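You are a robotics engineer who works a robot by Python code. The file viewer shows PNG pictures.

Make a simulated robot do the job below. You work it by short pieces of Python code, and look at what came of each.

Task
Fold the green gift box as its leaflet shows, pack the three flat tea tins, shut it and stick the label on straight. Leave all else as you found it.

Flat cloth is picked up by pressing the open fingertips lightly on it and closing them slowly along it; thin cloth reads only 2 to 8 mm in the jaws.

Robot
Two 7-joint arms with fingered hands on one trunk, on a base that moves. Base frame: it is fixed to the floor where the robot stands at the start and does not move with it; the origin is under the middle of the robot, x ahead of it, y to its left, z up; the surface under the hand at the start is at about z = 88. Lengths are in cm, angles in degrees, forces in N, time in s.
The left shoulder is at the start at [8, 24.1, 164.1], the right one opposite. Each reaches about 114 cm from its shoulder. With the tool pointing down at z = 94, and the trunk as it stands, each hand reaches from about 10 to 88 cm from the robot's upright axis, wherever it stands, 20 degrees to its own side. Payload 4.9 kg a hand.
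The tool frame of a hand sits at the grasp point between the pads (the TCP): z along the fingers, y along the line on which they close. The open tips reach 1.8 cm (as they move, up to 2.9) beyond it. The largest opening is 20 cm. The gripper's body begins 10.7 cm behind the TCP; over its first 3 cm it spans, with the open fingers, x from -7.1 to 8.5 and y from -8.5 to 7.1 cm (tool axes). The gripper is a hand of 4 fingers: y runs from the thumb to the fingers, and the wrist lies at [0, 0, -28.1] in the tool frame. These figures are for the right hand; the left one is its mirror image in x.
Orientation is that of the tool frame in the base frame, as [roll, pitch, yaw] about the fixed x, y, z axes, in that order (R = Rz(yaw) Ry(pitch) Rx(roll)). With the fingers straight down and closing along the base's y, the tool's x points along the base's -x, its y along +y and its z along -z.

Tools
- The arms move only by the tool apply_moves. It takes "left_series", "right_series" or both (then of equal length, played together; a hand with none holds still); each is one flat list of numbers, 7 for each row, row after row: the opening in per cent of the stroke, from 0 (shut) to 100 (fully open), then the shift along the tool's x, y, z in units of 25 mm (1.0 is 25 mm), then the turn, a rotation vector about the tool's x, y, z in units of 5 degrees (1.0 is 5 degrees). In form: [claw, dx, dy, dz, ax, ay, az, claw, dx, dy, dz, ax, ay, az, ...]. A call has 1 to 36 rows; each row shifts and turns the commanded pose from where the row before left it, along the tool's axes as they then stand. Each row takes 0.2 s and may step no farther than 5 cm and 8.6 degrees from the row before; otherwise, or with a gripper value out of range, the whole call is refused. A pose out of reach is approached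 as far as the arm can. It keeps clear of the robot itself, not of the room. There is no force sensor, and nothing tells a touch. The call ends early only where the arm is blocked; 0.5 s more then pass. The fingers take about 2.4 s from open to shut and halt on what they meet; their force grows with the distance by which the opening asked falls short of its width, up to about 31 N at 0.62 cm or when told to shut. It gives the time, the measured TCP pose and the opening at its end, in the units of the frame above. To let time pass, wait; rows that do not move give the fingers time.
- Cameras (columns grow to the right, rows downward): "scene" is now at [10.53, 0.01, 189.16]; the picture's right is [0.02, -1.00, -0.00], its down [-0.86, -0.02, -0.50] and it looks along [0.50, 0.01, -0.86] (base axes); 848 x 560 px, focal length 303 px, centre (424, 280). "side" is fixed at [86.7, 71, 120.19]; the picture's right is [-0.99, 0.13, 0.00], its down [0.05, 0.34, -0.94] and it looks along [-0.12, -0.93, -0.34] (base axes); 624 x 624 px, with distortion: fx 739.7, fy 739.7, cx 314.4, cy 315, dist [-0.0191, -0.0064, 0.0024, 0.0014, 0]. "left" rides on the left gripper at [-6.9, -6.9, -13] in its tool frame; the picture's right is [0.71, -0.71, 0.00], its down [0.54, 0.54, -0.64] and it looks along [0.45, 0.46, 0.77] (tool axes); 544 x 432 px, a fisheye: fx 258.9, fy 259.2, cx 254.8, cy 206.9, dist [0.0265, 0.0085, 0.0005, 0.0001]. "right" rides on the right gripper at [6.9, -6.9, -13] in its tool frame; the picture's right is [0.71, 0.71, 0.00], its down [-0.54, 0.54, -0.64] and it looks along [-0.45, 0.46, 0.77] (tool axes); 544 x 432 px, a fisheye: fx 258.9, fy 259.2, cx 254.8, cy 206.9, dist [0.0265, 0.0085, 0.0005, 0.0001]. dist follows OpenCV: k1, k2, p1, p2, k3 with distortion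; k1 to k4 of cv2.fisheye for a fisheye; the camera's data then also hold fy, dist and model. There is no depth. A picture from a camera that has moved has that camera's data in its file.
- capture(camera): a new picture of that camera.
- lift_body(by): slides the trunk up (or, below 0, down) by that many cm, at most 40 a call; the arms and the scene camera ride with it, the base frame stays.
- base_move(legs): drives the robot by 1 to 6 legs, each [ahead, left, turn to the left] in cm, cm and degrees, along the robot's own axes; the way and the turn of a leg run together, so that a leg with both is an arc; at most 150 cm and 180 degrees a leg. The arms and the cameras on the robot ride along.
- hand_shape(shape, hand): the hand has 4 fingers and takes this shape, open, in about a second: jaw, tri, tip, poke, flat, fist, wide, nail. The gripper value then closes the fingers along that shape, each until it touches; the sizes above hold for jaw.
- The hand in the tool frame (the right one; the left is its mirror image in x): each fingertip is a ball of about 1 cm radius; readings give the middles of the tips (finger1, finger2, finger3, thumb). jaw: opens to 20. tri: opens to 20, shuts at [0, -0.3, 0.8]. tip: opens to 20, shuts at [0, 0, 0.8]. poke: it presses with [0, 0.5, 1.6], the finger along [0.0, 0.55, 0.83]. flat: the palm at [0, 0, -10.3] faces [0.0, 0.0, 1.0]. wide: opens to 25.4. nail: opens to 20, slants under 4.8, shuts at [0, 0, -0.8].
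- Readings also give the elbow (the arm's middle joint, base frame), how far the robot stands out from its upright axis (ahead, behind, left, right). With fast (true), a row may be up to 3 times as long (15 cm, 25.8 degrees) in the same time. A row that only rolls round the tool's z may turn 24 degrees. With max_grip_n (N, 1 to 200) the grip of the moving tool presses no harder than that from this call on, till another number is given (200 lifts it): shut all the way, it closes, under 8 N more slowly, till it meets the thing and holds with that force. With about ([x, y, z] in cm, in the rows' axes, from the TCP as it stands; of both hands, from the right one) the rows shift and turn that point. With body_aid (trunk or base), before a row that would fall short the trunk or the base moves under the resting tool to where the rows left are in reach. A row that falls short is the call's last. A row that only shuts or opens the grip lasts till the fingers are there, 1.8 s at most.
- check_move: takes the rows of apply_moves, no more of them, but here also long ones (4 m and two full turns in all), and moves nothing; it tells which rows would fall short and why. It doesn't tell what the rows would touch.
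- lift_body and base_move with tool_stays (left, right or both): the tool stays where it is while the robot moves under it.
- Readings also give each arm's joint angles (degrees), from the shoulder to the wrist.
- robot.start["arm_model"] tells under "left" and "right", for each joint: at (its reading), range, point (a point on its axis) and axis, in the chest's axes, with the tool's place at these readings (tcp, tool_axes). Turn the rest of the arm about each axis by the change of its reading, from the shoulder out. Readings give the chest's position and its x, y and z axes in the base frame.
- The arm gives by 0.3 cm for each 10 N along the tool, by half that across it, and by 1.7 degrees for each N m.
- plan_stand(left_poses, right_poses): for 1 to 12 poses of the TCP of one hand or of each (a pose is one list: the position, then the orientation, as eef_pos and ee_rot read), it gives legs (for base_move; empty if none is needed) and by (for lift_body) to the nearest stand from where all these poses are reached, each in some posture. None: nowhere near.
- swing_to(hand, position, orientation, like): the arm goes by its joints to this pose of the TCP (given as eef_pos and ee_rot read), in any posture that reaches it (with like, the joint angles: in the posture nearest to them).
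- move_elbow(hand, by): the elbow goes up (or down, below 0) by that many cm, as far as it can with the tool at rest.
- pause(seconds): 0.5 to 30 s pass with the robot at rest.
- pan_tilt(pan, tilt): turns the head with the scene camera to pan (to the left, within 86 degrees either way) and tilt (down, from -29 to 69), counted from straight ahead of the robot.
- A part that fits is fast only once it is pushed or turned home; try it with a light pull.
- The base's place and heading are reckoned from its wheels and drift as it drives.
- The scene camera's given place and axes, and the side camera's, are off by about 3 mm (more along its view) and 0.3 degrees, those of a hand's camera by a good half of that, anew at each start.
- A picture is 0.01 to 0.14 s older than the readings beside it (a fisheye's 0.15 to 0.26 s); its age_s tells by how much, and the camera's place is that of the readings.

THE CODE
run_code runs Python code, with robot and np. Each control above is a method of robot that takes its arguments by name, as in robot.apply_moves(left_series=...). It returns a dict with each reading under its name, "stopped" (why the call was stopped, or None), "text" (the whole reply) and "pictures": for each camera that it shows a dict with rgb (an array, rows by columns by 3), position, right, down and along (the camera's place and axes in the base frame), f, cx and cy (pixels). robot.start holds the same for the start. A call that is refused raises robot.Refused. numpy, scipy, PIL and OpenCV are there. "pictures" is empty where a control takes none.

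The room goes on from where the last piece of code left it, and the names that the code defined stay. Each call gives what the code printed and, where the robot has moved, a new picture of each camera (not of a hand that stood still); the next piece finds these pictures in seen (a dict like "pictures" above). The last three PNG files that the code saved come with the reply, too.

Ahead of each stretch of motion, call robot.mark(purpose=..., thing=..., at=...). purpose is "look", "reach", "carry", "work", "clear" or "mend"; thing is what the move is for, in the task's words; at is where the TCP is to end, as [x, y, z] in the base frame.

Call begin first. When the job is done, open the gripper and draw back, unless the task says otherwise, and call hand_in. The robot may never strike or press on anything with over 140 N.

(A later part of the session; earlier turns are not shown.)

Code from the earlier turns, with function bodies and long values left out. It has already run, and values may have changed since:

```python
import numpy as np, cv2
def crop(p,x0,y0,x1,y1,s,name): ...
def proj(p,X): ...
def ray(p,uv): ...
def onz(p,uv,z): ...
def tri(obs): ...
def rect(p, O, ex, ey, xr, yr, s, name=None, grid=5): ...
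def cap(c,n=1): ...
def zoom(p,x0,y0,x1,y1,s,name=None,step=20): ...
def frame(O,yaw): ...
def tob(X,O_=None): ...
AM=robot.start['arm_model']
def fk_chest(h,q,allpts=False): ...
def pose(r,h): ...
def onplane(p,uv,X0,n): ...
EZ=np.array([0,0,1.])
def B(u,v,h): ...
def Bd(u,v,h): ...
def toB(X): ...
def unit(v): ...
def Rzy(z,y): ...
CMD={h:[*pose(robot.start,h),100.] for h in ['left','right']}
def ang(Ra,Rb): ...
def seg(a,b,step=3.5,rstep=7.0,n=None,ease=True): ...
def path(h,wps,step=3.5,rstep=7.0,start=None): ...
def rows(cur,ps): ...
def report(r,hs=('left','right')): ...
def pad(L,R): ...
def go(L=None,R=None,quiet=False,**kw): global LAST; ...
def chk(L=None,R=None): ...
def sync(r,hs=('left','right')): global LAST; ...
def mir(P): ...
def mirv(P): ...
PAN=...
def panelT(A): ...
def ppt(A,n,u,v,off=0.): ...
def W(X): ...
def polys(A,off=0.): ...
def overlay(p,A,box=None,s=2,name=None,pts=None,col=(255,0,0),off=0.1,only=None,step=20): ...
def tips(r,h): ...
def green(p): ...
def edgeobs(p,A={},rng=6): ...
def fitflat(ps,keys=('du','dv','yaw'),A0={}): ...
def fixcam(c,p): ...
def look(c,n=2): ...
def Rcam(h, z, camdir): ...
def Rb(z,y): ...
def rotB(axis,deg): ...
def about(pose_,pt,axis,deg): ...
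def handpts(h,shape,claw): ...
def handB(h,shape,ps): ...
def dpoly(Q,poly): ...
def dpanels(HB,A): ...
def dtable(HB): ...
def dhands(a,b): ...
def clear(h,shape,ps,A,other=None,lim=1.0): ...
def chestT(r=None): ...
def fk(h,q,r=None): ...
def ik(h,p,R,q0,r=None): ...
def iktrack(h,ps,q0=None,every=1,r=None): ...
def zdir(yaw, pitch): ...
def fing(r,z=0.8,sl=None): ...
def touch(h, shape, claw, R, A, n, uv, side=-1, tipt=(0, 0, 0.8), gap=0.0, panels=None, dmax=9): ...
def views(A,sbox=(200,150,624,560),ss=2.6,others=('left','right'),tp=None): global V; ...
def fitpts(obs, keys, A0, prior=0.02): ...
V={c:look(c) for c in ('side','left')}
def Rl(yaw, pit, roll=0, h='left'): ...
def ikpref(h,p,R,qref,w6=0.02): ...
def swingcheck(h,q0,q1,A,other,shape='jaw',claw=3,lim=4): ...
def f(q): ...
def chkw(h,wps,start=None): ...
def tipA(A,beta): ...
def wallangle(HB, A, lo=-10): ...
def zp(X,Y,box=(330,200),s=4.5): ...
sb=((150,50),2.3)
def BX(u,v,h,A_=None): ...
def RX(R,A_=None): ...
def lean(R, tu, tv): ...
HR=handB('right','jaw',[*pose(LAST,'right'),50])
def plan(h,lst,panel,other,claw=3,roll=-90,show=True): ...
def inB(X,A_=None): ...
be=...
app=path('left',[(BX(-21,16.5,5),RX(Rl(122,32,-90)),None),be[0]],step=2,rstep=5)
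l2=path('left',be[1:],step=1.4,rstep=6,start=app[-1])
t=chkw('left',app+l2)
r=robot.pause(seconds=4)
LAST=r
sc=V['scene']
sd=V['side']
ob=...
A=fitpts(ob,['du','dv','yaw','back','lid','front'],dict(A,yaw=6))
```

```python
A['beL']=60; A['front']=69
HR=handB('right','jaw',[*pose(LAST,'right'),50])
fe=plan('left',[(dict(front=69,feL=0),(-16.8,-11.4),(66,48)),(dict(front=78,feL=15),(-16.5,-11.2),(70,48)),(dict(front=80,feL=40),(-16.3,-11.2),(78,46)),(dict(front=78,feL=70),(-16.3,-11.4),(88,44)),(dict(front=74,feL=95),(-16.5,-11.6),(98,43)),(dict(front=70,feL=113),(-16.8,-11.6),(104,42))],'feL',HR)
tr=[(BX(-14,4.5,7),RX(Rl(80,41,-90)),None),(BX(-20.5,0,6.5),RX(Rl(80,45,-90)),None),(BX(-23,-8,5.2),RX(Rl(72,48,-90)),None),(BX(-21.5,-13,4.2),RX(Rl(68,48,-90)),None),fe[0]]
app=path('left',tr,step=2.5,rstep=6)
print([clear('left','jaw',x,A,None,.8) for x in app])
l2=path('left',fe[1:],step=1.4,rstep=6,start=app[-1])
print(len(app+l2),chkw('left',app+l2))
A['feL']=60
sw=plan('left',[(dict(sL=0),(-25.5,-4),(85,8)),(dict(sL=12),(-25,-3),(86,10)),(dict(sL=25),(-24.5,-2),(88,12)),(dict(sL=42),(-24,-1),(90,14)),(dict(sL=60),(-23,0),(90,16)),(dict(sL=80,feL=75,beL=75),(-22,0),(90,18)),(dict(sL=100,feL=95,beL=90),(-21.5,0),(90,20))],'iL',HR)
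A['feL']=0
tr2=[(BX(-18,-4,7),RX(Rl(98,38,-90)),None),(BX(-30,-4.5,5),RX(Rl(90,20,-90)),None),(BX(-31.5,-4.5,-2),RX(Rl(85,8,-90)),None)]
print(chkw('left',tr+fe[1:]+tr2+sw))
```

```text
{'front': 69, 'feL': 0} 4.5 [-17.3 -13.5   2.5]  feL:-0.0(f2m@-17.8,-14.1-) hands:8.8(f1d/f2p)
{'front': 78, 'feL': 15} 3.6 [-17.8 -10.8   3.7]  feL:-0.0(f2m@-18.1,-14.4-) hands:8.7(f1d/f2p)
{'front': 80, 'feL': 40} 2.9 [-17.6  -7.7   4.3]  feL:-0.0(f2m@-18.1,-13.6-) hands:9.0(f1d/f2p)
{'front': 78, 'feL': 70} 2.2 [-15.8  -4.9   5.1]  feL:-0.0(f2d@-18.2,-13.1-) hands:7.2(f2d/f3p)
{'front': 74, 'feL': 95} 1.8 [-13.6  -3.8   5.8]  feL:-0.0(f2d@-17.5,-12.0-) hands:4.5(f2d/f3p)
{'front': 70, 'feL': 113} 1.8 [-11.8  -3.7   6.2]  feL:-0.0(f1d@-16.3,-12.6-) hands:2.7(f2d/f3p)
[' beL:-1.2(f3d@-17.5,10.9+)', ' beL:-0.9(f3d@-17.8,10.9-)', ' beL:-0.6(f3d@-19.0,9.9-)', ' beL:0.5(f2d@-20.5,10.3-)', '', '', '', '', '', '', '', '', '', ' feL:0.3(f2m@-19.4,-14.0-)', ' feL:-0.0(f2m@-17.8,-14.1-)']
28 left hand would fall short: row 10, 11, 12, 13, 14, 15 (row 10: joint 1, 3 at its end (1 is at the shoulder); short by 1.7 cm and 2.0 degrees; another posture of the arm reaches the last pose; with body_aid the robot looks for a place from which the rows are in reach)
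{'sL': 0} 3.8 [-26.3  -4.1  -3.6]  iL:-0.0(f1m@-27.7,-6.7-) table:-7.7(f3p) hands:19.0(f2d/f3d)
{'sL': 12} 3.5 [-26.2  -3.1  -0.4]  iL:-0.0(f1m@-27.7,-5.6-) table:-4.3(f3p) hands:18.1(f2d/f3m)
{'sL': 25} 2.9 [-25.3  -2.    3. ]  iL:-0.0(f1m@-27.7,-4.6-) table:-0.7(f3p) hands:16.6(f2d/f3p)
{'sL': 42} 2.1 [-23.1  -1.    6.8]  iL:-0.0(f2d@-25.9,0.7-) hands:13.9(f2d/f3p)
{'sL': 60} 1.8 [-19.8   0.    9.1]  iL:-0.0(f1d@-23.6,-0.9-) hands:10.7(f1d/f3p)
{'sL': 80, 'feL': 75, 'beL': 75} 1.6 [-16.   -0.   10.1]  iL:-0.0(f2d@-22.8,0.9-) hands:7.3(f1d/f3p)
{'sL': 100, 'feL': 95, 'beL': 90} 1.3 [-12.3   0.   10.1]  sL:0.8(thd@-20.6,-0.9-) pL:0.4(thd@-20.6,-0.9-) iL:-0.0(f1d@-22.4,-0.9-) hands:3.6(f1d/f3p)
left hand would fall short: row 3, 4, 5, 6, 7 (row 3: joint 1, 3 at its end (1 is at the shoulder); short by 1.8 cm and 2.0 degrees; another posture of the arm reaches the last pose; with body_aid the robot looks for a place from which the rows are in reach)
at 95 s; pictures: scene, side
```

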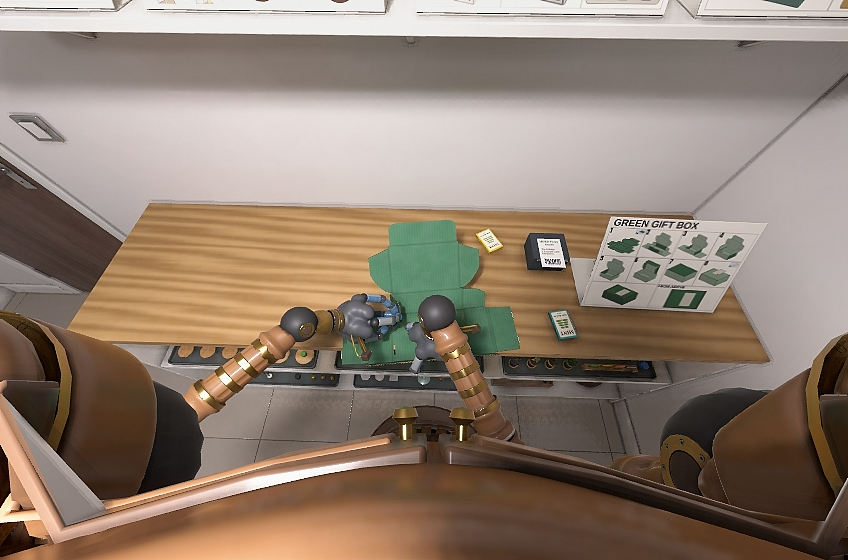

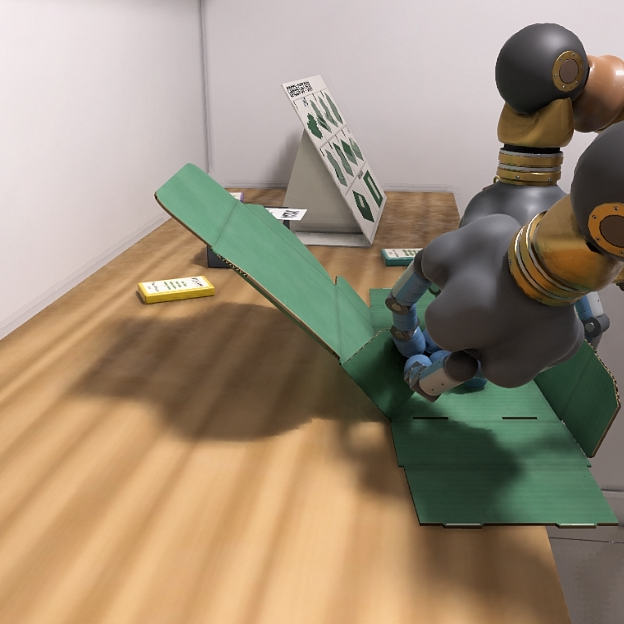

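```python
A['feL']=0
for y0,p0 in [(85,52),(95,55),(80,62)]:
    fe=plan('left',[(dict(front=69,feL=0),(-16.2,-11.4),(y0,p0)),(dict(front=78,feL=15),(-16.2,-11.2),(y0+2,p0-2)),(dict(front=80,feL=40),(-16.2,-11.2),(y0+5,p0-5)),(dict(front=78,feL=70),(-16.3,-11.4),(96,46)),(dict(front=74,feL=95),(-16.5,-11.6),(101,44)),(dict(front=70,feL=113),(-16.8,-11.6),(104,42))],'feL',HR,show=(y0==85))
    tr=[(BX(-14,4,7),RX(Rl(82,43,-90)),None),(BX(-20.5,0,6.5),RX(Rl(88,48,-90)),None),(BX(-22.5,-8,5.2),RX(Rl(y0,p0,-90)),None),(BX(-21,-14,4.0),RX(Rl(y0,p0,-90)),None),fe[0]]
    app=path('left',tr,step=2.5,rstep=6); l2=path('left',fe[1:],step=1.4,rstep=6,start=app[-1])
    print(y0,p0,len(app+l2),chkw('left',app+l2)[:150])
    if y0==85: keep=(tr,fe)
A['feL']=60
for y0,p0 in [(55,8),(65,5),(45,15)]:
    sw=plan('left',[(dict(sL=0),(-25,-6.3),(y0,p0)),(dict(sL=10),(-25,-6),(y0+2,p0+2)),(dict(sL=22),(-24.5,-5),(y0+8,p0+5)),(dict(sL=36),(-24,-3),(75,16)),(dict(sL=55),(-23,-1),(86,18)),(dict(sL=80,feL=75,beL=75),(-22,0),(90,20)),(dict(sL=100,feL=95,beL=90),(-21.5,0),(90,22))],'iL',HR)
    tr2=[(BX(-18,-4,7),RX(Rl(98,38,-90)),None),(BX(-28,-9,5),RX(Rl(78,20,-90)),None),(BX(-29.5,-11,-2.5),RX(Rl(y0,p0,-90)),None)]
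    print(y0,p0,chkw('left',keep[0]+keep[1][1:]+tr2+sw)[:170])
A['feL']=0
```

```text
{'front': 69, 'feL': 0} 5.4 [-16.7 -14.2   2.3]  feL:-0.0(f2m@-16.5,-14.7-) hands:8.5(f2d/f2m)
{'front': 78, 'feL': 15} 4.2 [-17.6 -11.3   3.6]  feL:-0.0(f2m@-17.0,-14.3-) hands:9.0(f1d/f2p)
{'front': 80, 'feL': 40} 3.2 [-17.8  -7.8   4.2]  feL:-0.0(f2m@-17.7,-13.6-) hands:9.3(f1d/f2p)
{'front': 78, 'feL': 70} 2.4 [-16.1  -4.9   5.1]  feL:-0.0(f2d@-18.1,-13.1-) hands:7.2(f2d/f3p)
{'front': 74, 'feL': 95} 1.9 [-13.6  -3.8   5.8]  feL:-0.0(f2d@-17.5,-12.0-) hands:4.4(f2d/f3p)
{'front': 70, 'feL': 113} 1.8 [-11.8  -3.7   6.2]  feL:-0.0(f1d@-16.3,-12.6-) hands:2.7(f2d/f3p)
85 52 29 left hand would fall short: row 13, 14, 15, 16 (row 13: joint 1, 3 at its end (1 is at the shoulder); short by 1.7 cm and 0.0 degrees; another posture
95 55 29 left hand would fall short: row 14, 15, 16 (row 14: joint 1, 3 at its end (1 is at the shoulder); short by 0.8 cm and 0.0 degrees; another posture of 
80 62 29 left hand would fall short: row 13, 14, 15, 16 (row 13: joint 1, 3 at its end (1 is at the shoulder); short by 2.1 cm and 0.0 degrees; another posture
{'sL': 0} 3.4 [-25.6  -6.8  -3.2]  iL:-0.0(f2m@-27.5,-5.4-) hands:18.4(f1d/f2d)
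{'sL': 10} 3.0 [-26.   -6.4  -0.4]  iL:-0.0(f2m@-27.8,-5.0-) hands:18.3(f1d/f3d)
{'sL': 22} 3.2 [-25.5  -5.4   2. ]  iL:-0.0(f1m@-25.7,-7.5-) hands:17.2(f1d/f3m)
{'sL': 36} 2.9 [-24.2  -3.2   5.1]  iL:-0.0(f1m@-26.9,-5.9-) hands:15.1(f1d/f3p)
{'sL': 55} 2.0 [-20.6  -1.1   8.4]  iL:-0.0(f1d@-23.5,-1.9-) hands:11.5(f1d/f3p)
{'sL': 80, 'feL': 75, 'beL': 75} 1.6 [-16.   -0.   10.1]  iL:-0.0(f1d@-22.8,-0.9-) hands:7.2(f1d/f3p)
{'sL': 100, 'feL': 95, 'beL': 90} 1.4 [-12.3   0.   10.2]  sL:0.9(f3d@-20.6,0.9-) pL:0.5(f3d@-20.6,0.9-) iL:-0.0(f1d@-22.4,-0.9-) hands:3.7(f1d/f3p)
55 8 left hand would fall short: row 4, 5, 6, 12, 13, 14, 15, 16, 17 (row 4: joint 1, 3 at its end (1 is at the shoulder); short by 3.9 cm and 0.0 degrees; another posture of 
{'sL': 0} 3.4 [-25.7  -6.6  -3.2]  iL:-0.0(f2m@-28.4,-5.1-) hands:18.6(f1d/f2d)
{'sL': 10} 3.0 [-26.1  -6.3  -0.5]  iL:-0.0(f2m@-27.7,-4.7-) hands:18.5(f1d/f3d)
{'sL': 22} 3.0 [-25.5  -5.2   2.2]  iL:-0.0(f1m@-26.1,-7.5-) table:0.8(f3m) hands:17.3(f1d/f3m)
{'sL': 36} 2.9 [-24.2  -3.2   5.1]  iL:-0.0(f1m@-26.9,-5.9-) hands:15.1(f1d/f3p)
{'sL': 55} 2.0 [-20.6  -1.1   8.4]  iL:-0.0(f1d@-23.5,-1.9-) hands:11.5(f1d/f3p)
{'sL': 80, 'feL': 75, 'beL': 75} 1.6 [-16.   -0.   10.1]  iL:-0.0(f1d@-22.8,-0.9-) hands:7.2(f1d/f3p)
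{'sL': 100, 'feL': 95, 'beL': 90} 1.4 [-12.3   0.   10.2]  sL:0.9(f3d@-20.6,0.9-) pL:0.5(f3d@-20.6,0.9-) iL:-0.0(f1d@-22.4,-0.9-) hands:3.7(f1d/f3p)
65 5 left hand would fall short: row 4, 5, 6, 12, 13, 14, 15, 16 (row 4: joint 1, 3 at its end (1 is at the shoulder); short by 3.9 cm and 0.0 degrees; another posture of the 
{'sL': 0} 3.6 [-25.5  -6.8  -3.3]  iL:-0.0(f2m@-28.2,-6.0-) hands:18.0(f1d/f2d)
{'sL': 10} 3.2 [-25.9  -6.5  -0.5]  iL:-0.0(f1d@-24.7,-7.7-) hands:18.0(f1d/f2m)
{'sL': 22} 3.8 [-25.6  -5.5   1.6]  iL:-0.0(f1m@-25.7,-8.1-) hands:17.3(f1d/f3m)
{'sL': 36} 2.9 [-24.2  -3.2   5.1]  iL:-0.0(f1m@-26.9,-5.9-) hands:15.1(f1d/f3p)
{'sL': 55} 2.0 [-20.6  -1.1   8.4]  iL:-0.0(f1d@-23.5,-1.9-) hands:11.5(f1d/f3p)
{'sL': 80, 'feL': 75, 'beL': 75} 1.6 [-16.   -0.   10.1]  iL:-0.0(f1d@-22.8,-0.9-) hands:7.2(f1d/f3p)
{'sL': 100, 'feL': 95, 'beL': 90} 1.4 [-12.3   0.   10.2]  sL:0.9(f3d@-20.6,0.9-) pL:0.5(f3d@-20.6,0.9-) iL:-0.0(f1d@-22.4,-0.9-) hands:3.7(f1d/f3p)
45 15 left hand would fall short: row 4, 5, 6, 12, 13, 14, 15, 16, 17 (row 4: joint 1, 3 at its end (1 is at the shoulder); short by 3.9 cm and 0.0 degrees; another posture of
at 95 s; pictures: scene, side
```

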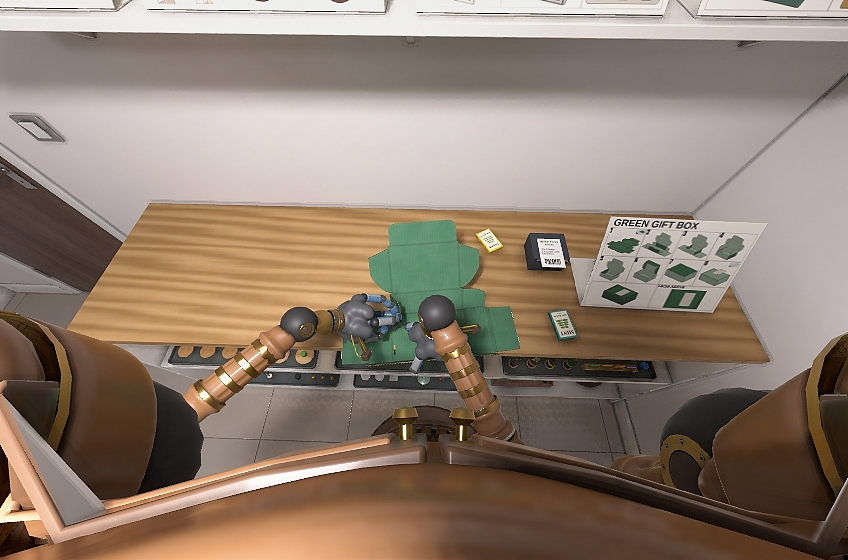

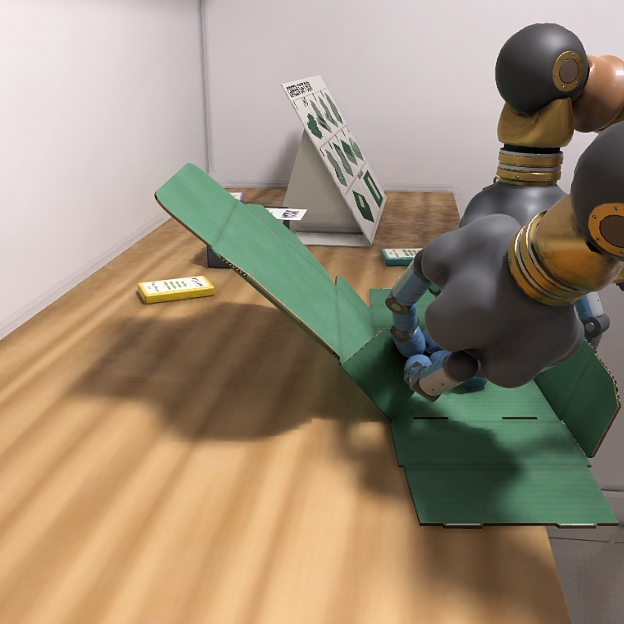

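```python
print(A)
print(PAN)
views(A)
```

```text
{'du': -0.28, 'dv': -7.41, 'yaw': 7.37, 'front': 69, 'back': 51.29, 'lid': -8.44, 'beL': 60, 'feL': 0}
{'base': (None, None, None, [(-11.85, -7.7), (11.85, -7.7), (11.85, 7.7), (-11.85, 7.7)]), 'front': ('base', (0, -7.7), (-1, 0), [(-11.6, -7.7), (11.6, -7.7), (11.6, -14.9), (-11.6, -14.9)]), 'back': ('base', (0, 7.7), (1, 0), [(-11.6, 7.7), (11.6, 7.7), (11.6, 15.05), (-11.6, 15.05)]), 'feR': ('front', (11.6, 0), (0, -1), [(11.6, -8.0), (18.8, -8.0), (18.8, -13.2), (16.3, -14.4), (11.6, -14.8)]), 'feL': ('front', (-11.6, 0), (0, 1), [(-11.6, -8.0), (-18.8, -8.0), (-18.8, -13.2), (-16.3, -14.4), (-11.6, -14.8)]), 'beR': ('back', (11.6, 0), (0, -1), [(11.6, 8.0), (18.8, 8.0), (18.8, 13.2), (16.3, 14.4), (11.6, 14.8)]), 'beL': ('back', (-11.6, 0), (0, 1), [(-11.6, 8.0), (-18.8, 8.0), (-18.8, 13.2), (-16.3, 14.4), (-11.6, 14.8)]), 'lid': ('back', (0, 15.05), (1, 0), [(-10.8, 15.05), (10.8, 15.05), (10.8, 30.05), (-10.8, 30.05)]), 'flR': ('lid', (10.8, 0), (0, -1), [(10.8, 15.3), (12.3, 15.7), (14, 17.2), (17.2, 21.6), (17.2, 27.1), (10.8, 29.4)]), 'flL': ('lid', (-10.8, 0), (0, 1), [(-10.8, 15.3), (-12.3, 15.7), (-14, 17.2), (-17.2, 21.6), (-17.2, 27.1), (-10.8, 29.4)]), 'tuck': ('lid', (0, 30.05), (1, 0), [(-10.35, 30.05), (10.35, 30.05), (10.35, 34.8), (9.8, 36.2), (8.4, 36.8), (-8.4, 36.8), (-9.8, 36.2), (-10.35, 34.8)]), 'sR': ('base', (11.85, 0), (0, -1), [(11.85, -7.7), (19.2, -7.7), (19.2, 7.7), (11.85, 7.7)]), 'sL': ('base', (-11.85, 0), (0, 1), [(-11.85, -7.7), (-19.2, -7.7), (-19.2, 7.7), (-11.85, 7.7)]), 'pR': ('sR', (19.2, 0), (0, -1), [(19.2, -7.5), (20, -7.5), (20, 7.5), (19.2, 7.5)]), 'pL': ('sL', (-19.2, 0), (0, 1), [(-19.2, -7.5), (-20, -7.5), (-20, 7.5), (-19.2, 7.5)]), 'iR': ('pR', (20, 0), (0, -1), [(20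, -7.4), (27.1, -7.1), (27.1, -5.4), (27.45, -5.3), (27.45, -2.8), (27.1, -2.7), (27.1, 2.7), (27.45, 2.8), (27.45, 5.3), (27.1, 5.4), (27.1, 7.1), (20, 7.4)]), 'iL': ('pL', (-20, 0), (0, 1), [(-20, -7.4), (-27.1, -7.1), (-27.1, -5.4), (-27.45, -5.3), (-27.45, -2.8), (-27.1, -2.7), (-27.1, 2.7), (-27.45, 2.8), (-27.45, 5.3), (-27.1, 5.4), (-27.1, 7.1), (-20, 7.4)])}
at 95 s; pictures: a.png, b.png, c.png
```

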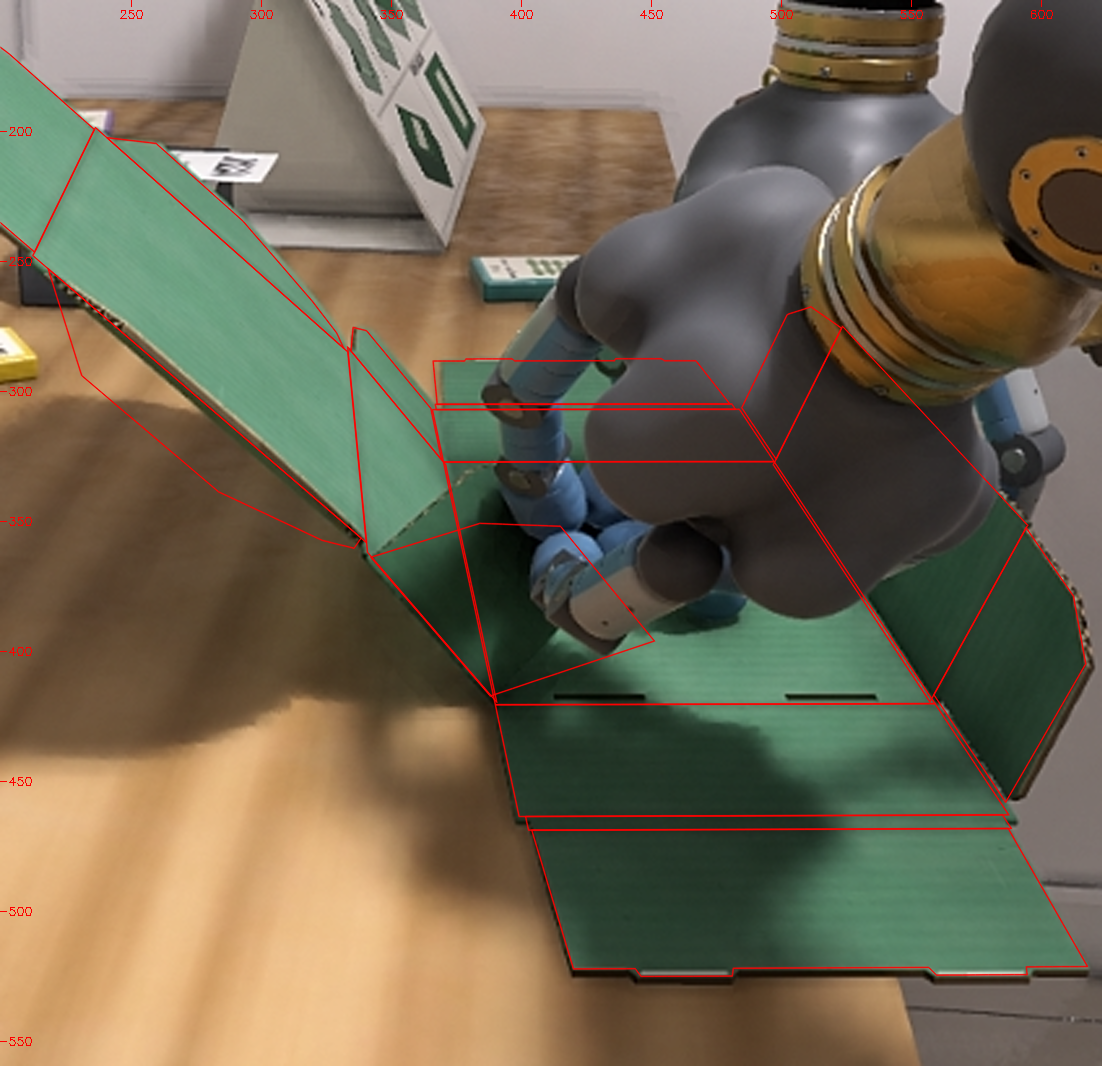

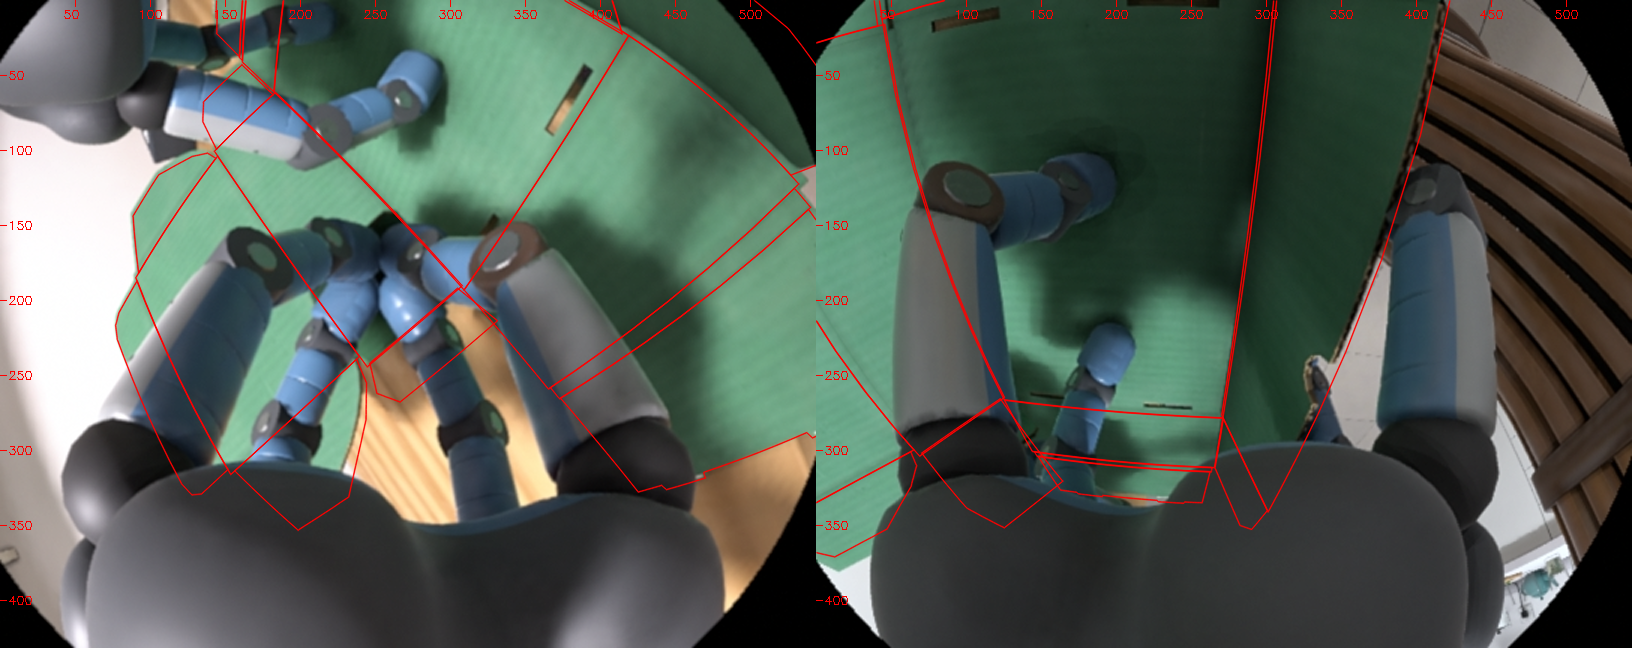

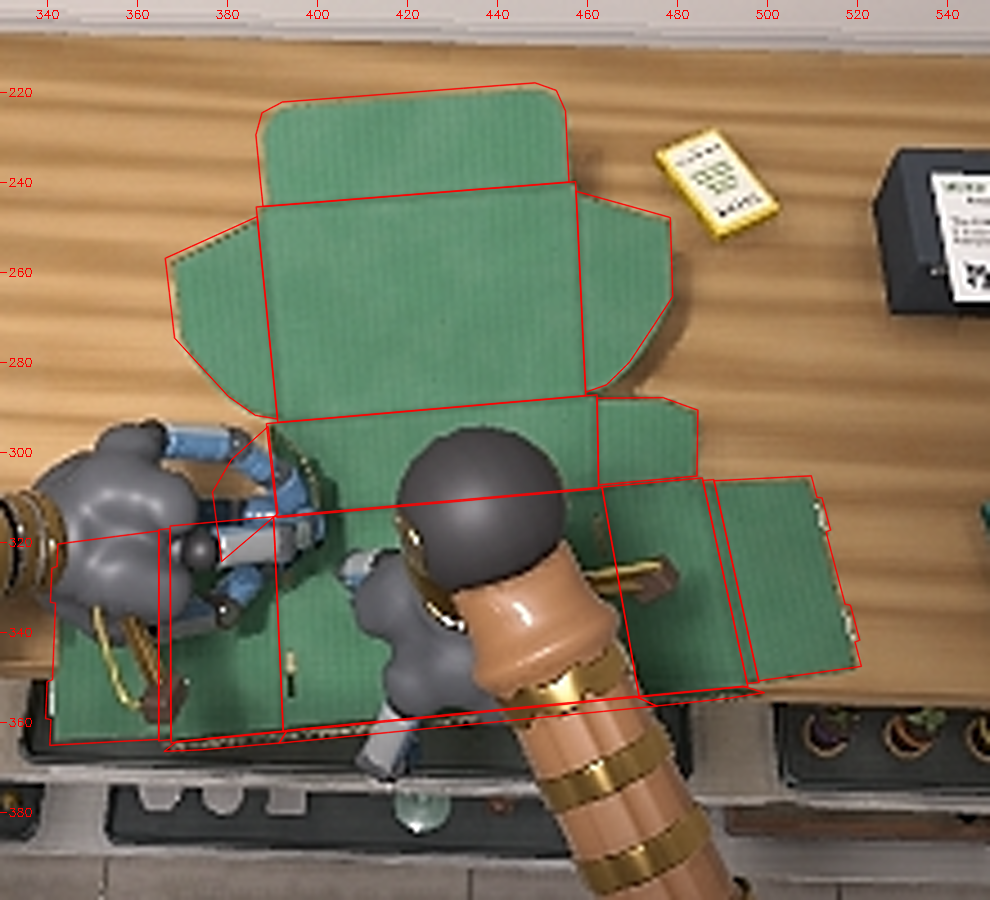

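```python
print(AM['left']['range']); print(AM['right']['range'])
print(np.round(AM['left']['axis'],2), np.round(AM['left']['point'],1), AM['left']['at'])
tr,fe=keep
for w in tr: print('tr',inB(w[0]).round(1))
for w in fe: print('fe',inB(w[0]).round(1))
q0=np.array(LAST['left_joint angles'],float)
rg=np.array(AM['left']['range'])
rng=np.random.default_rng(0)
def sols(h,p,R,n=40):
    rg=np.array(AM[h]['range']); out=[]
    for i in range(n):
        q,e=ikpref(h,p,R,rng.uniform(rg[:,0],rg[:,1]))
        if e<0.1: out.append(q)
    return out
for w in (fe[0],fe[-1]):
    S=sols('left',w[0],w[1],30)
    S.sort(key=lambda q:np.abs(q-q0).sum())
    for q in S[:14]:
        p,R,pts=fk('left',q); print(q.round(0),'elbow',toB(pts[3]).round(0),'wrist',toB(pts[5]).round(0))
    print()
```

```text
[[-107.0, 107.0], [-66.0, 124.0], [-147.0, 147.0], [2.0, 147.0], [-164.0, 164.0], [-115.0, 115.0], [-172.0, 172.0]]
[[-107.0, 107.0], [-66.0, 124.0], [-147.0, 147.0], [2.0, 147.0], [-164.0, 164.0], [-115.0, 115.0], [-172.0, 172.0]]
[[-0.    0.    1.  ]
 [-0.12 -0.99  0.  ]
 [-0.37  0.04  0.93]
 [ 0.03 -1.    0.06]
 [-0.9  -0.06 -0.43]
 [ 0.06 -1.    0.  ]
 [-0.01  0.    1.  ]] [[  7.2  24.2  11.1]
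 [  7.3  24.2   0. ]
 [ 12.3  23.6 -12.4]
 [ 27.7  22.4 -40. ]
 [ 41.4  23.  -37.9]
 [ 66.6  24.7 -25.7]
 [ 66.6  24.7 -32.7]] [-6.81, 21.62, 9.44, 94.2, -3.83, -115.32, 86.36]
tr [-14.   4.   7.]
tr [-20.5  -0.    6.5]
tr [-22.5  -8.    5.2]
tr [-21. -14.   4.]
tr [-16.7 -14.2   2.3]
fe [-16.7 -14.2   2.3]
fe [-17.6 -11.3   3.6]
fe [-17.8  -7.8   4.2]
fe [-16.1  -4.9   5.1]
fe [-13.6  -3.8   5.8]
fe [-11.8  -3.7   6.2]
[ -1. -40.  11. 130.  45. -88. -41.] elbow [-26. -68.  28.] wrist [-32. -27.  24.]
[-36. -47.  23. 130.  51. -68. -23.] elbow [-43. -67.  32.] wrist [-32. -27.  24.]
[-50. -52.  25. 130.  52. -58. -14.] elbow [-51. -63.  34.] wrist [-32. -27.  24.]
[  11.  -38.    5.  130. -139.   94.  133.] elbow [-20. -67.  27.] wrist [-32. -27.  24.]
[  10.  -38.    6.  130. -138.   93.  133.] elbow [-20. -67.  27.] wrist [-32. -27.  24.]
[  -9.  -41.   14.  130. -134.   84.  143.] elbow [-29. -69.  28.] wrist [-32. -27.  24.]
[  -9.  -41.   14.  130. -134.   84.  143.] elbow [-29. -69.  28.] wrist [-32. -27.  24.]
[ -16.  -42.   17.  130. -132.   80.  146.] elbow [-33. -69.  29.] wrist [-32. -27.  24.]
[ -82.  -65.   25.  130. -136.   34. -165.] elbow [-63. -47.  43.] wrist [-32. -27.  24.]

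[  89.   54. -131.  117.   85.  -53.  -25.] elbow [-59. -39.  36.] wrist [-32. -10.  25.]
[  88.   54. -131.  117.   85.  -52.  -25.] elbow [-60. -39.  37.] wrist [-32. -10.  25.]
[  87.   55. -131.  117.   85.  -51.  -25.] elbow [-60. -39.  37.] wrist [-32. -10.  25.]
[  78.   64. -134.  117.   92.  -39.  -25.] elbow [-62. -33.  43.] wrist [-32. -10.  25.]
[  74.   68. -137.  117.   96.  -32.  -25.] elbow [-63. -29.  45.] wrist [-32. -10.  25.]
[  57.   81. -146.  117.  -52.   12.  133.] elbow [-61. -18.  54.] wrist [-32. -10.  25.]
[  60.   79. -145.  117.  -62.   15.  141.] elbow [-61. -20.  53.] wrist [-32. -10.  25.]
[  90.   53. -130.  117.  -96.   54.  155.] elbow [-59. -40.  36.] wrist [-32. -10.  25.]
[   3.  -15.    7.  117.   51. -110.  -48.] elbow [-25. -51.  21.] wrist [-32. -10.  25.]
[-41. -22.  39. 117.  62. -97. -39.] elbow [-35. -51.  22.] wrist [-32. -10.  25.]
[-50. -25.  43. 117.  65. -93. -36.] elbow [-38. -51.  23.] wrist [-32. -10.  25.]
[-50. -25.  44. 117.  65. -92. -36.] elbow [-39. -51.  23.] wrist [-32. -10.  25.]
[-85. -48.  51. 117.  81. -62. -27.] elbow [-56. -43.  33.] wrist [-32. -10.  25.]
[-35.  79. 145. 117. 117.  96.  29.] elbow [-3. -6. 54.] wrist [-32. -10.  25.]
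at 95 s; pictures: none, as the robot has not moved
```

```python
Rcur=handB('right','jaw',CMD['right'])
lst=[(dict(front=69,feL=0),(-16.2,-11.4),(85,52)),(dict(front=78,feL=15),(-16.2,-11.2),(87,50)),(dict(front=80,feL=40),(-16.2,-11.2),(90,47)),(dict(front=78,feL=70),(-16.3,-11.4),(96,46)),(dict(front=74,feL=95),(-16.3,-11.4),(101,44)),(dict(front=70,feL=113),(-16.8,-11.6),(104,42))]
fe2=plan('left',lst,'feL',Rcur)
sw=plan('left',[(dict(sL=0),(-25,-6.3),(55,8)),(dict(sL=10),(-25,-6),(55,8)),(dict(sL=22),(-24.5,-5),(62,12)),(dict(sL=36),(-24,-3),(75,16)),(dict(sL=55),(-23,-1),(86,18)),(dict(sL=80),(-22,0),(90,20)),(dict(sL=100),(-21.5,0),(90,22))],'iL',Rcur)
for d in (0,8,12,16,20):
    sh=Bd(0,d,0)
    wps=[(CMD['left'][0]+sh,CMD['left'][1],3)]+[(w[0]+sh,w[1],3) for w in list(tr)+list(fe)[1:]]+[(BX(-22,-5,6)+sh,fe[-1][1],3),(BX(-30,-10,3)+sh,RX(Rl(75,25,-90)),3),(BX(-29.5,-11,-2.5)+sh,sw[0][1],3)]+[(w[0]+sh,w[1],3) for w in sw]
    print(d,len(wps),chkw('left',wps))
```

```text
{'front': 69, 'feL': 0} 5.4 [-16.7 -14.2   2.3]  feL:-0.0(f2m@-16.5,-14.7-) hands:8.3(f2d/f2p)
{'front': 78, 'feL': 15} 4.2 [-17.6 -11.3   3.6]  feL:-0.0(f2m@-17.0,-14.3-) hands:8.8(f1d/f2p)
{'front': 80, 'feL': 40} 3.2 [-17.8  -7.8   4.2]  feL:-0.0(f2m@-17.7,-13.6-) hands:9.2(f1d/f2p)
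{'front': 78, 'feL': 70} 2.4 [-16.1  -4.9   5.1]  feL:-0.0(f2d@-18.1,-13.1-) hands:6.8(f2d/f3p)
{'front': 74, 'feL': 95} 1.9 [-13.6  -4.    5.6]  feL:-0.0(f2d@-17.3,-11.8-) hands:4.2(f2d/f3p)
{'front': 70, 'feL': 113} 1.8 [-11.8  -3.7   6.2]  feL:-0.0(f1d@-16.3,-12.6-) hands:2.5(f2d/f3p)
{'sL': 0} 3.4 [-25.6  -6.8  -3.2]  iL:-0.0(f2m@-27.5,-5.4-) hands:18.1(f1d/f3d)
{'sL': 10} 2.9 [-26.   -6.5  -0.3]  iL:-0.0(f2m@-27.9,-5.1-) hands:17.9(f1d/f3m)
{'sL': 22} 3.2 [-25.5  -5.4   2. ]  iL:-0.0(f1m@-25.6,-7.5-) hands:16.8(f1d/f3p)
{'sL': 36} 2.9 [-24.2  -3.2   5.1]  iL:-0.0(f1m@-26.9,-5.9-) hands:14.8(f1d/f3p)
{'sL': 55} 2.0 [-20.6  -1.1   8.4]  iL:-0.0(f1d@-23.5,-1.9-) hands:11.4(f1d/f3p)
{'sL': 80} 1.6 [-16.   -0.   10.1]  iL:-0.0(f1d@-22.8,-0.9-) hands:7.2(f1d/f3p)
{'sL': 100} 1.4 [-12.3   0.   10.2]  sL:0.9(f3d@-20.6,0.9-) pL:0.5(f3d@-20.6,0.9-) iL:-0.0(f1d@-22.4,-0.9-) hands:3.7(f1d/f3p)
0 21 left hand would fall short: row 5, 6, 7, 13, 14, 15, 16, 17, 18 (row 5: joint 1, 3 at its end (1 is at the shoulder); short by 3.9 cm and 0.0 degrees; another posture of the arm reaches the last pose; with body_aid the robot looks for a place from which the rows are in reach)
8 21 left hand would fall short: row 14, 15, 16, 17 (row 14: joint 1, 3 at its end (1 is at the shoulder); short by 4.7 cm and 22.0 degrees; another posture of the arm reaches the last pose; with body_aid the robot looks for a place from which the rows are in reach)
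12 21 left hand would fall short: row 14, 15, 16 (row 14: joint 1, 3, 5 at its end (1 is at the shoulder); short by 2.7 cm and 13.0 degrees; another posture of the arm reaches the last pose; with body_aid the robot looks for a place from which the rows are in reach)
16 21 left hand would fall short: row 14, 15, 16 (row 14: joint 1, 5 at its end (1 is at the shoulder); short by 1.5 cm and 8.0 degrees; another posture of the arm reaches the last pose; with body_aid the robot looks for a place from which the rows are in reach)
20 21 left hand would fall short: row 14 (row 14: joint 1, 5 at its end (1 is at the shoulder); short by 0.5 cm and 3.0 degrees; another posture of the arm reaches the last pose; with body_aid the robot looks for a place from which the rows are in reach)
at 95 s; pictures: scene, side
```

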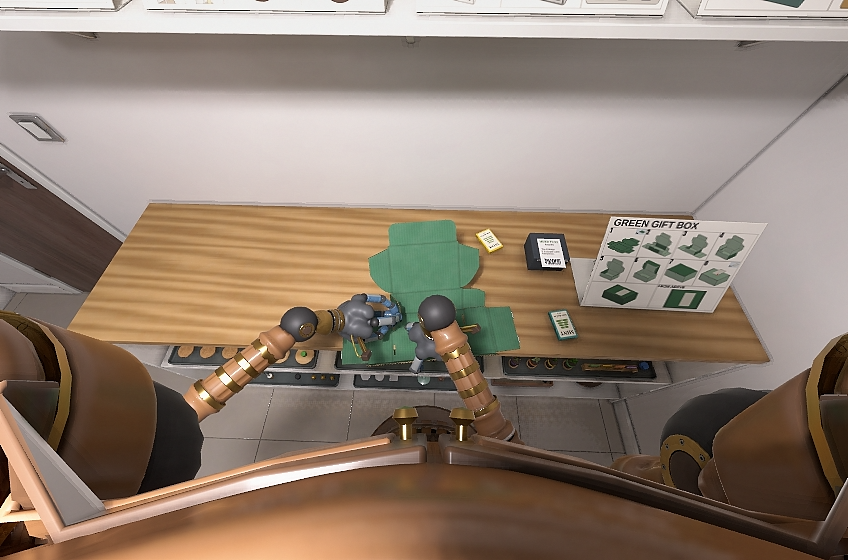

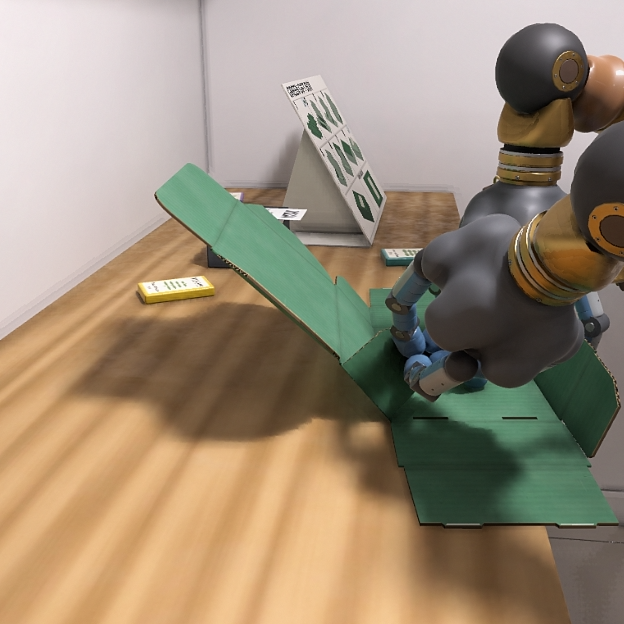

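```python
for yw in (70,78,85):
    print(yw)
    sw=plan('left',[(dict(sL=0),(-25.5,-6.6),(yw,8)),(dict(sL=10),(-25,-6.3),(yw,8)),(dict(sL=22),(-24.5,-5),(yw+3,12)),(dict(sL=36),(-24,-3),(84,16))],'iL',Rcur)
sw=plan('left',[(dict(sL=0),(-25.5,-6.6),(76,8)),(dict(sL=10),(-25,-6.3),(76,8)),(dict(sL=22),(-24.5,-5),(80,12)),(dict(sL=36),(-24,-3),(84,16)),(dict(sL=55),(-23,-1),(88,18)),(dict(sL=80),(-22,0),(90,20)),(dict(sL=100),(-21.5,0),(90,22))],'iL',Rcur)
base0=[(CMD['left'][0],CMD['left'][1],3)]+[(w[0],w[1],3) for w in list(tr)+list(fe)[1:]]+[(BX(-22,-5,6),fe[-1][1],3),(BX(-31,-8,3),RX(Rl(85,25,-90)),3),(BX(-30,-9,-3.3),sw[0][1],3)]+[(w[0],w[1],3) for w in sw]
Pax=B(-0.6,-50,0)
for d,t in ((10,0),(14,0),(0,20),(0,30),(6,15),(6,25),(10,15)):
    M=rotB((0,0,1),-t)
    wps=[(Pax+M@(w[0]+Bd(0,d,0)-Pax),M@w[1],3) for w in base0]
    print(d,t,chkw('left',wps))
```

```text
70
{'sL': 0} 3.4 [-26.2  -6.9  -3.2]  iL:-0.0(f2m@-27.7,-5.1-) hands:18.8(f1d/f2d)
{'sL': 10} 3.0 [-26.1  -6.6  -0.5]  iL:-0.0(f2m@-27.6,-4.8-) hands:18.2(f1d/f3m)
{'sL': 22} 3.1 [-25.5  -5.2   2.2]  iL:-0.0(f1m@-26.1,-7.5-) table:0.9(f3m) hands:16.9(f1d/f3p)
{'sL': 36} 2.6 [-24.   -3.1   5.3]  iL:-0.0(f1m@-27.3,-5.7-) hands:14.7(f2d/f3p)
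78
{'sL': 0} 3.5 [-26.3  -6.8  -3.3]  iL:-0.0(f2m@-28.4,-4.7-) hands:18.9(f1d/f2d)
{'sL': 10} 3.1 [-26.1  -6.5  -0.5]  iL:-0.0(f2m@-27.4,-4.5-) hands:18.3(f2d/f3m)
{'sL': 22} 3.0 [-25.5  -5.1   2.2]  iL:-0.0(f1m@-27.3,-7.8-) table:-0.1(f3p) hands:16.8(f2d/f3p)
{'sL': 36} 2.6 [-24.   -3.1   5.3]  iL:-0.0(f1m@-27.3,-5.7-) hands:14.7(f2d/f3p)
85
{'sL': 0} 3.7 [-26.3  -6.7  -3.5]  iL:-0.0(f2m@-28.1,-4.3-) table:0.7(palm) hands:18.9(f2d/f3d)
{'sL': 10} 3.3 [-26.2  -6.4  -0.7]  iL:-0.0(f2m@-28.1,-4.0-) table:0.5(palm) hands:18.2(f2d/f3m)
{'sL': 22} 3.0 [-25.5  -5.    2.2]  iL:-0.0(f2m@-27.8,-2.6-) table:-0.9(f3p) hands:16.7(f2d/f3p)
{'sL': 36} 2.6 [-24.   -3.1   5.3]  iL:-0.0(f1m@-27.3,-5.7-) hands:14.7(f2d/f3p)
{'sL': 0} 3.4 [-26.3  -6.8  -3.2]  iL:-0.0(f2m@-27.5,-4.9-) hands:18.9(f1d/f2d)
{'sL': 10} 3.1 [-26.1  -6.5  -0.5]  iL:-0.0(f2m@-27.4,-4.6-) hands:18.3(f2d/f3m)
{'sL': 22} 3.0 [-25.5  -5.1   2.2]  iL:-0.0(f1m@-26.4,-7.3-) table:0.1(f3p) hands:16.8(f2d/f3p)
{'sL': 36} 2.6 [-24.   -3.1   5.3]  iL:-0.0(f1m@-27.3,-5.7-) hands:14.7(f2d/f3p)
{'sL': 55} 1.9 [-20.6  -1.    8.4]  iL:-0.0(f1d@-23.5,-1.9-) hands:11.4(f1d/f3p)
{'sL': 80} 1.6 [-16.   -0.   10.1]  iL:-0.0(f1d@-22.8,-0.9-) hands:7.2(f1d/f3p)
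{'sL': 100} 1.4 [-12.3   0.   10.2]  sL:0.9(f3d@-20.6,0.9-) pL:0.5(f3d@-20.6,0.9-) iL:-0.0(f1d@-22.4,-0.9-) hands:3.7(f1d/f3p)
10 0 every row is in reach
14 0 every row is in reach
0 20 every row is in reach
0 30 every row is in reach
6 15 every row is in reach
6 25 every row is in reach
10 15 every row is in reach
at 95 s; pictures: scene, side
```

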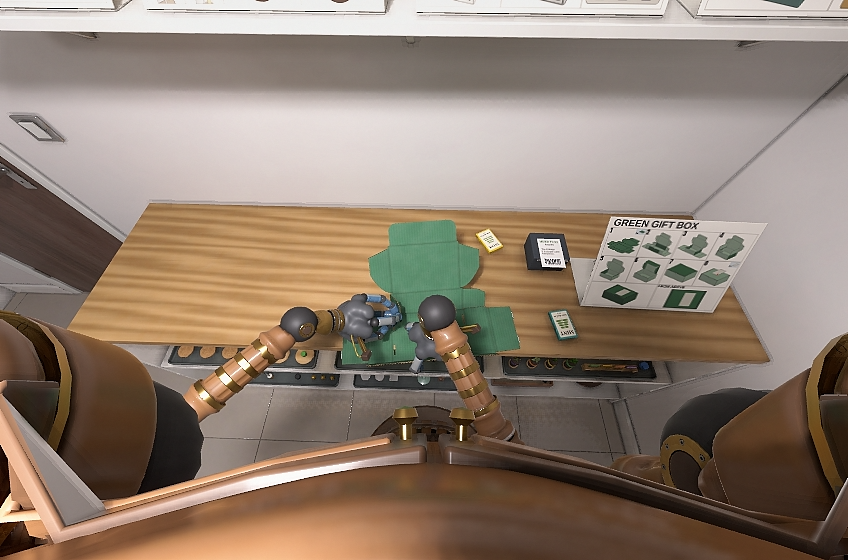

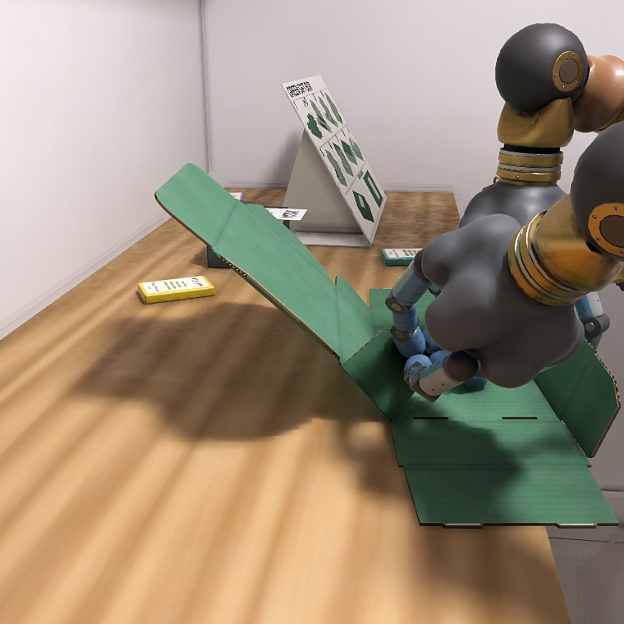

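```python
report(LAST)
R1=RX(Rl(80,46,-90))
wps=[(BX(-14.5,4,7),CMD['left'][1],3),(BX(-20.5,1.5,7),RX(Rl(76,43,-90)),3),(BX(-25,-1,7),R1,3)]
P=path('left',wps,step=3.0)
for w in P: print(inB(w[0]).round(1),clear('left','jaw',w,A,Rcur,1.5))
print(chkw('left',wps))
robot.mark(purpose='clear',thing='rear left ear of the gift box',at=list(wps[-1][0]))
r=go(L=P)
views(A,(150,150,624,560),2.3)
```

```text
left tcp [-11.97  -4.57   6.76] err [ 0.01 -0.07  0.06] rot err 0.3 gap 0.69 jaw q [104.7, 47.4, -137.7, 122.3, 56.1, -39.2, 10.0]
right tcp [  0.38 -13.1    2.11] err [0.12 0.24 0.76] rot err 1.7 gap 9.99 jaw q [3.5, -14.0, -35.0, 120.4, -8.3, -107.1, -115.9]
t 94.9 stopped None chest [21.88, 13.03, 153.0]
[-12.9   4.2   6.8]  beL:-1.2(f3d@-18.0,10.6-) hands:4.3(f1d/f3p)
[-14.5   4.    7. ]  beL:-1.1(f3d@-18.2,10.3+) hands:5.7(f1d/f3p)
[-16.5   3.2   7. ]  beL:-0.4(f2d@-19.7,11.2-) hands:7.2(f1d/f3p)
[-18.5   2.3   7. ]  hands:8.9(f1d/f3p)
[-20.5   1.5   7. ]  hands:10.7(f1d/f3p)
[-22.7   0.2   7. ]  hands:12.9(f1d/f3p)
[-25.  -1.   7.]  hands:15.2(f1d/f3p)
every row is in reach
left tcp [-25.09 -11.6    7.21] err [-0.15  0.01  0.21] rot err 0.5 gap 0.68 jaw q [91.7, 76.4, -141.9, 122.2, 89.5, -22.7, -14.6]
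t 96.7 stopped None chest [21.89, 13.2, 153.16]
at 97 s; pictures: scene, left, side, a.png, b.png, c.png
```

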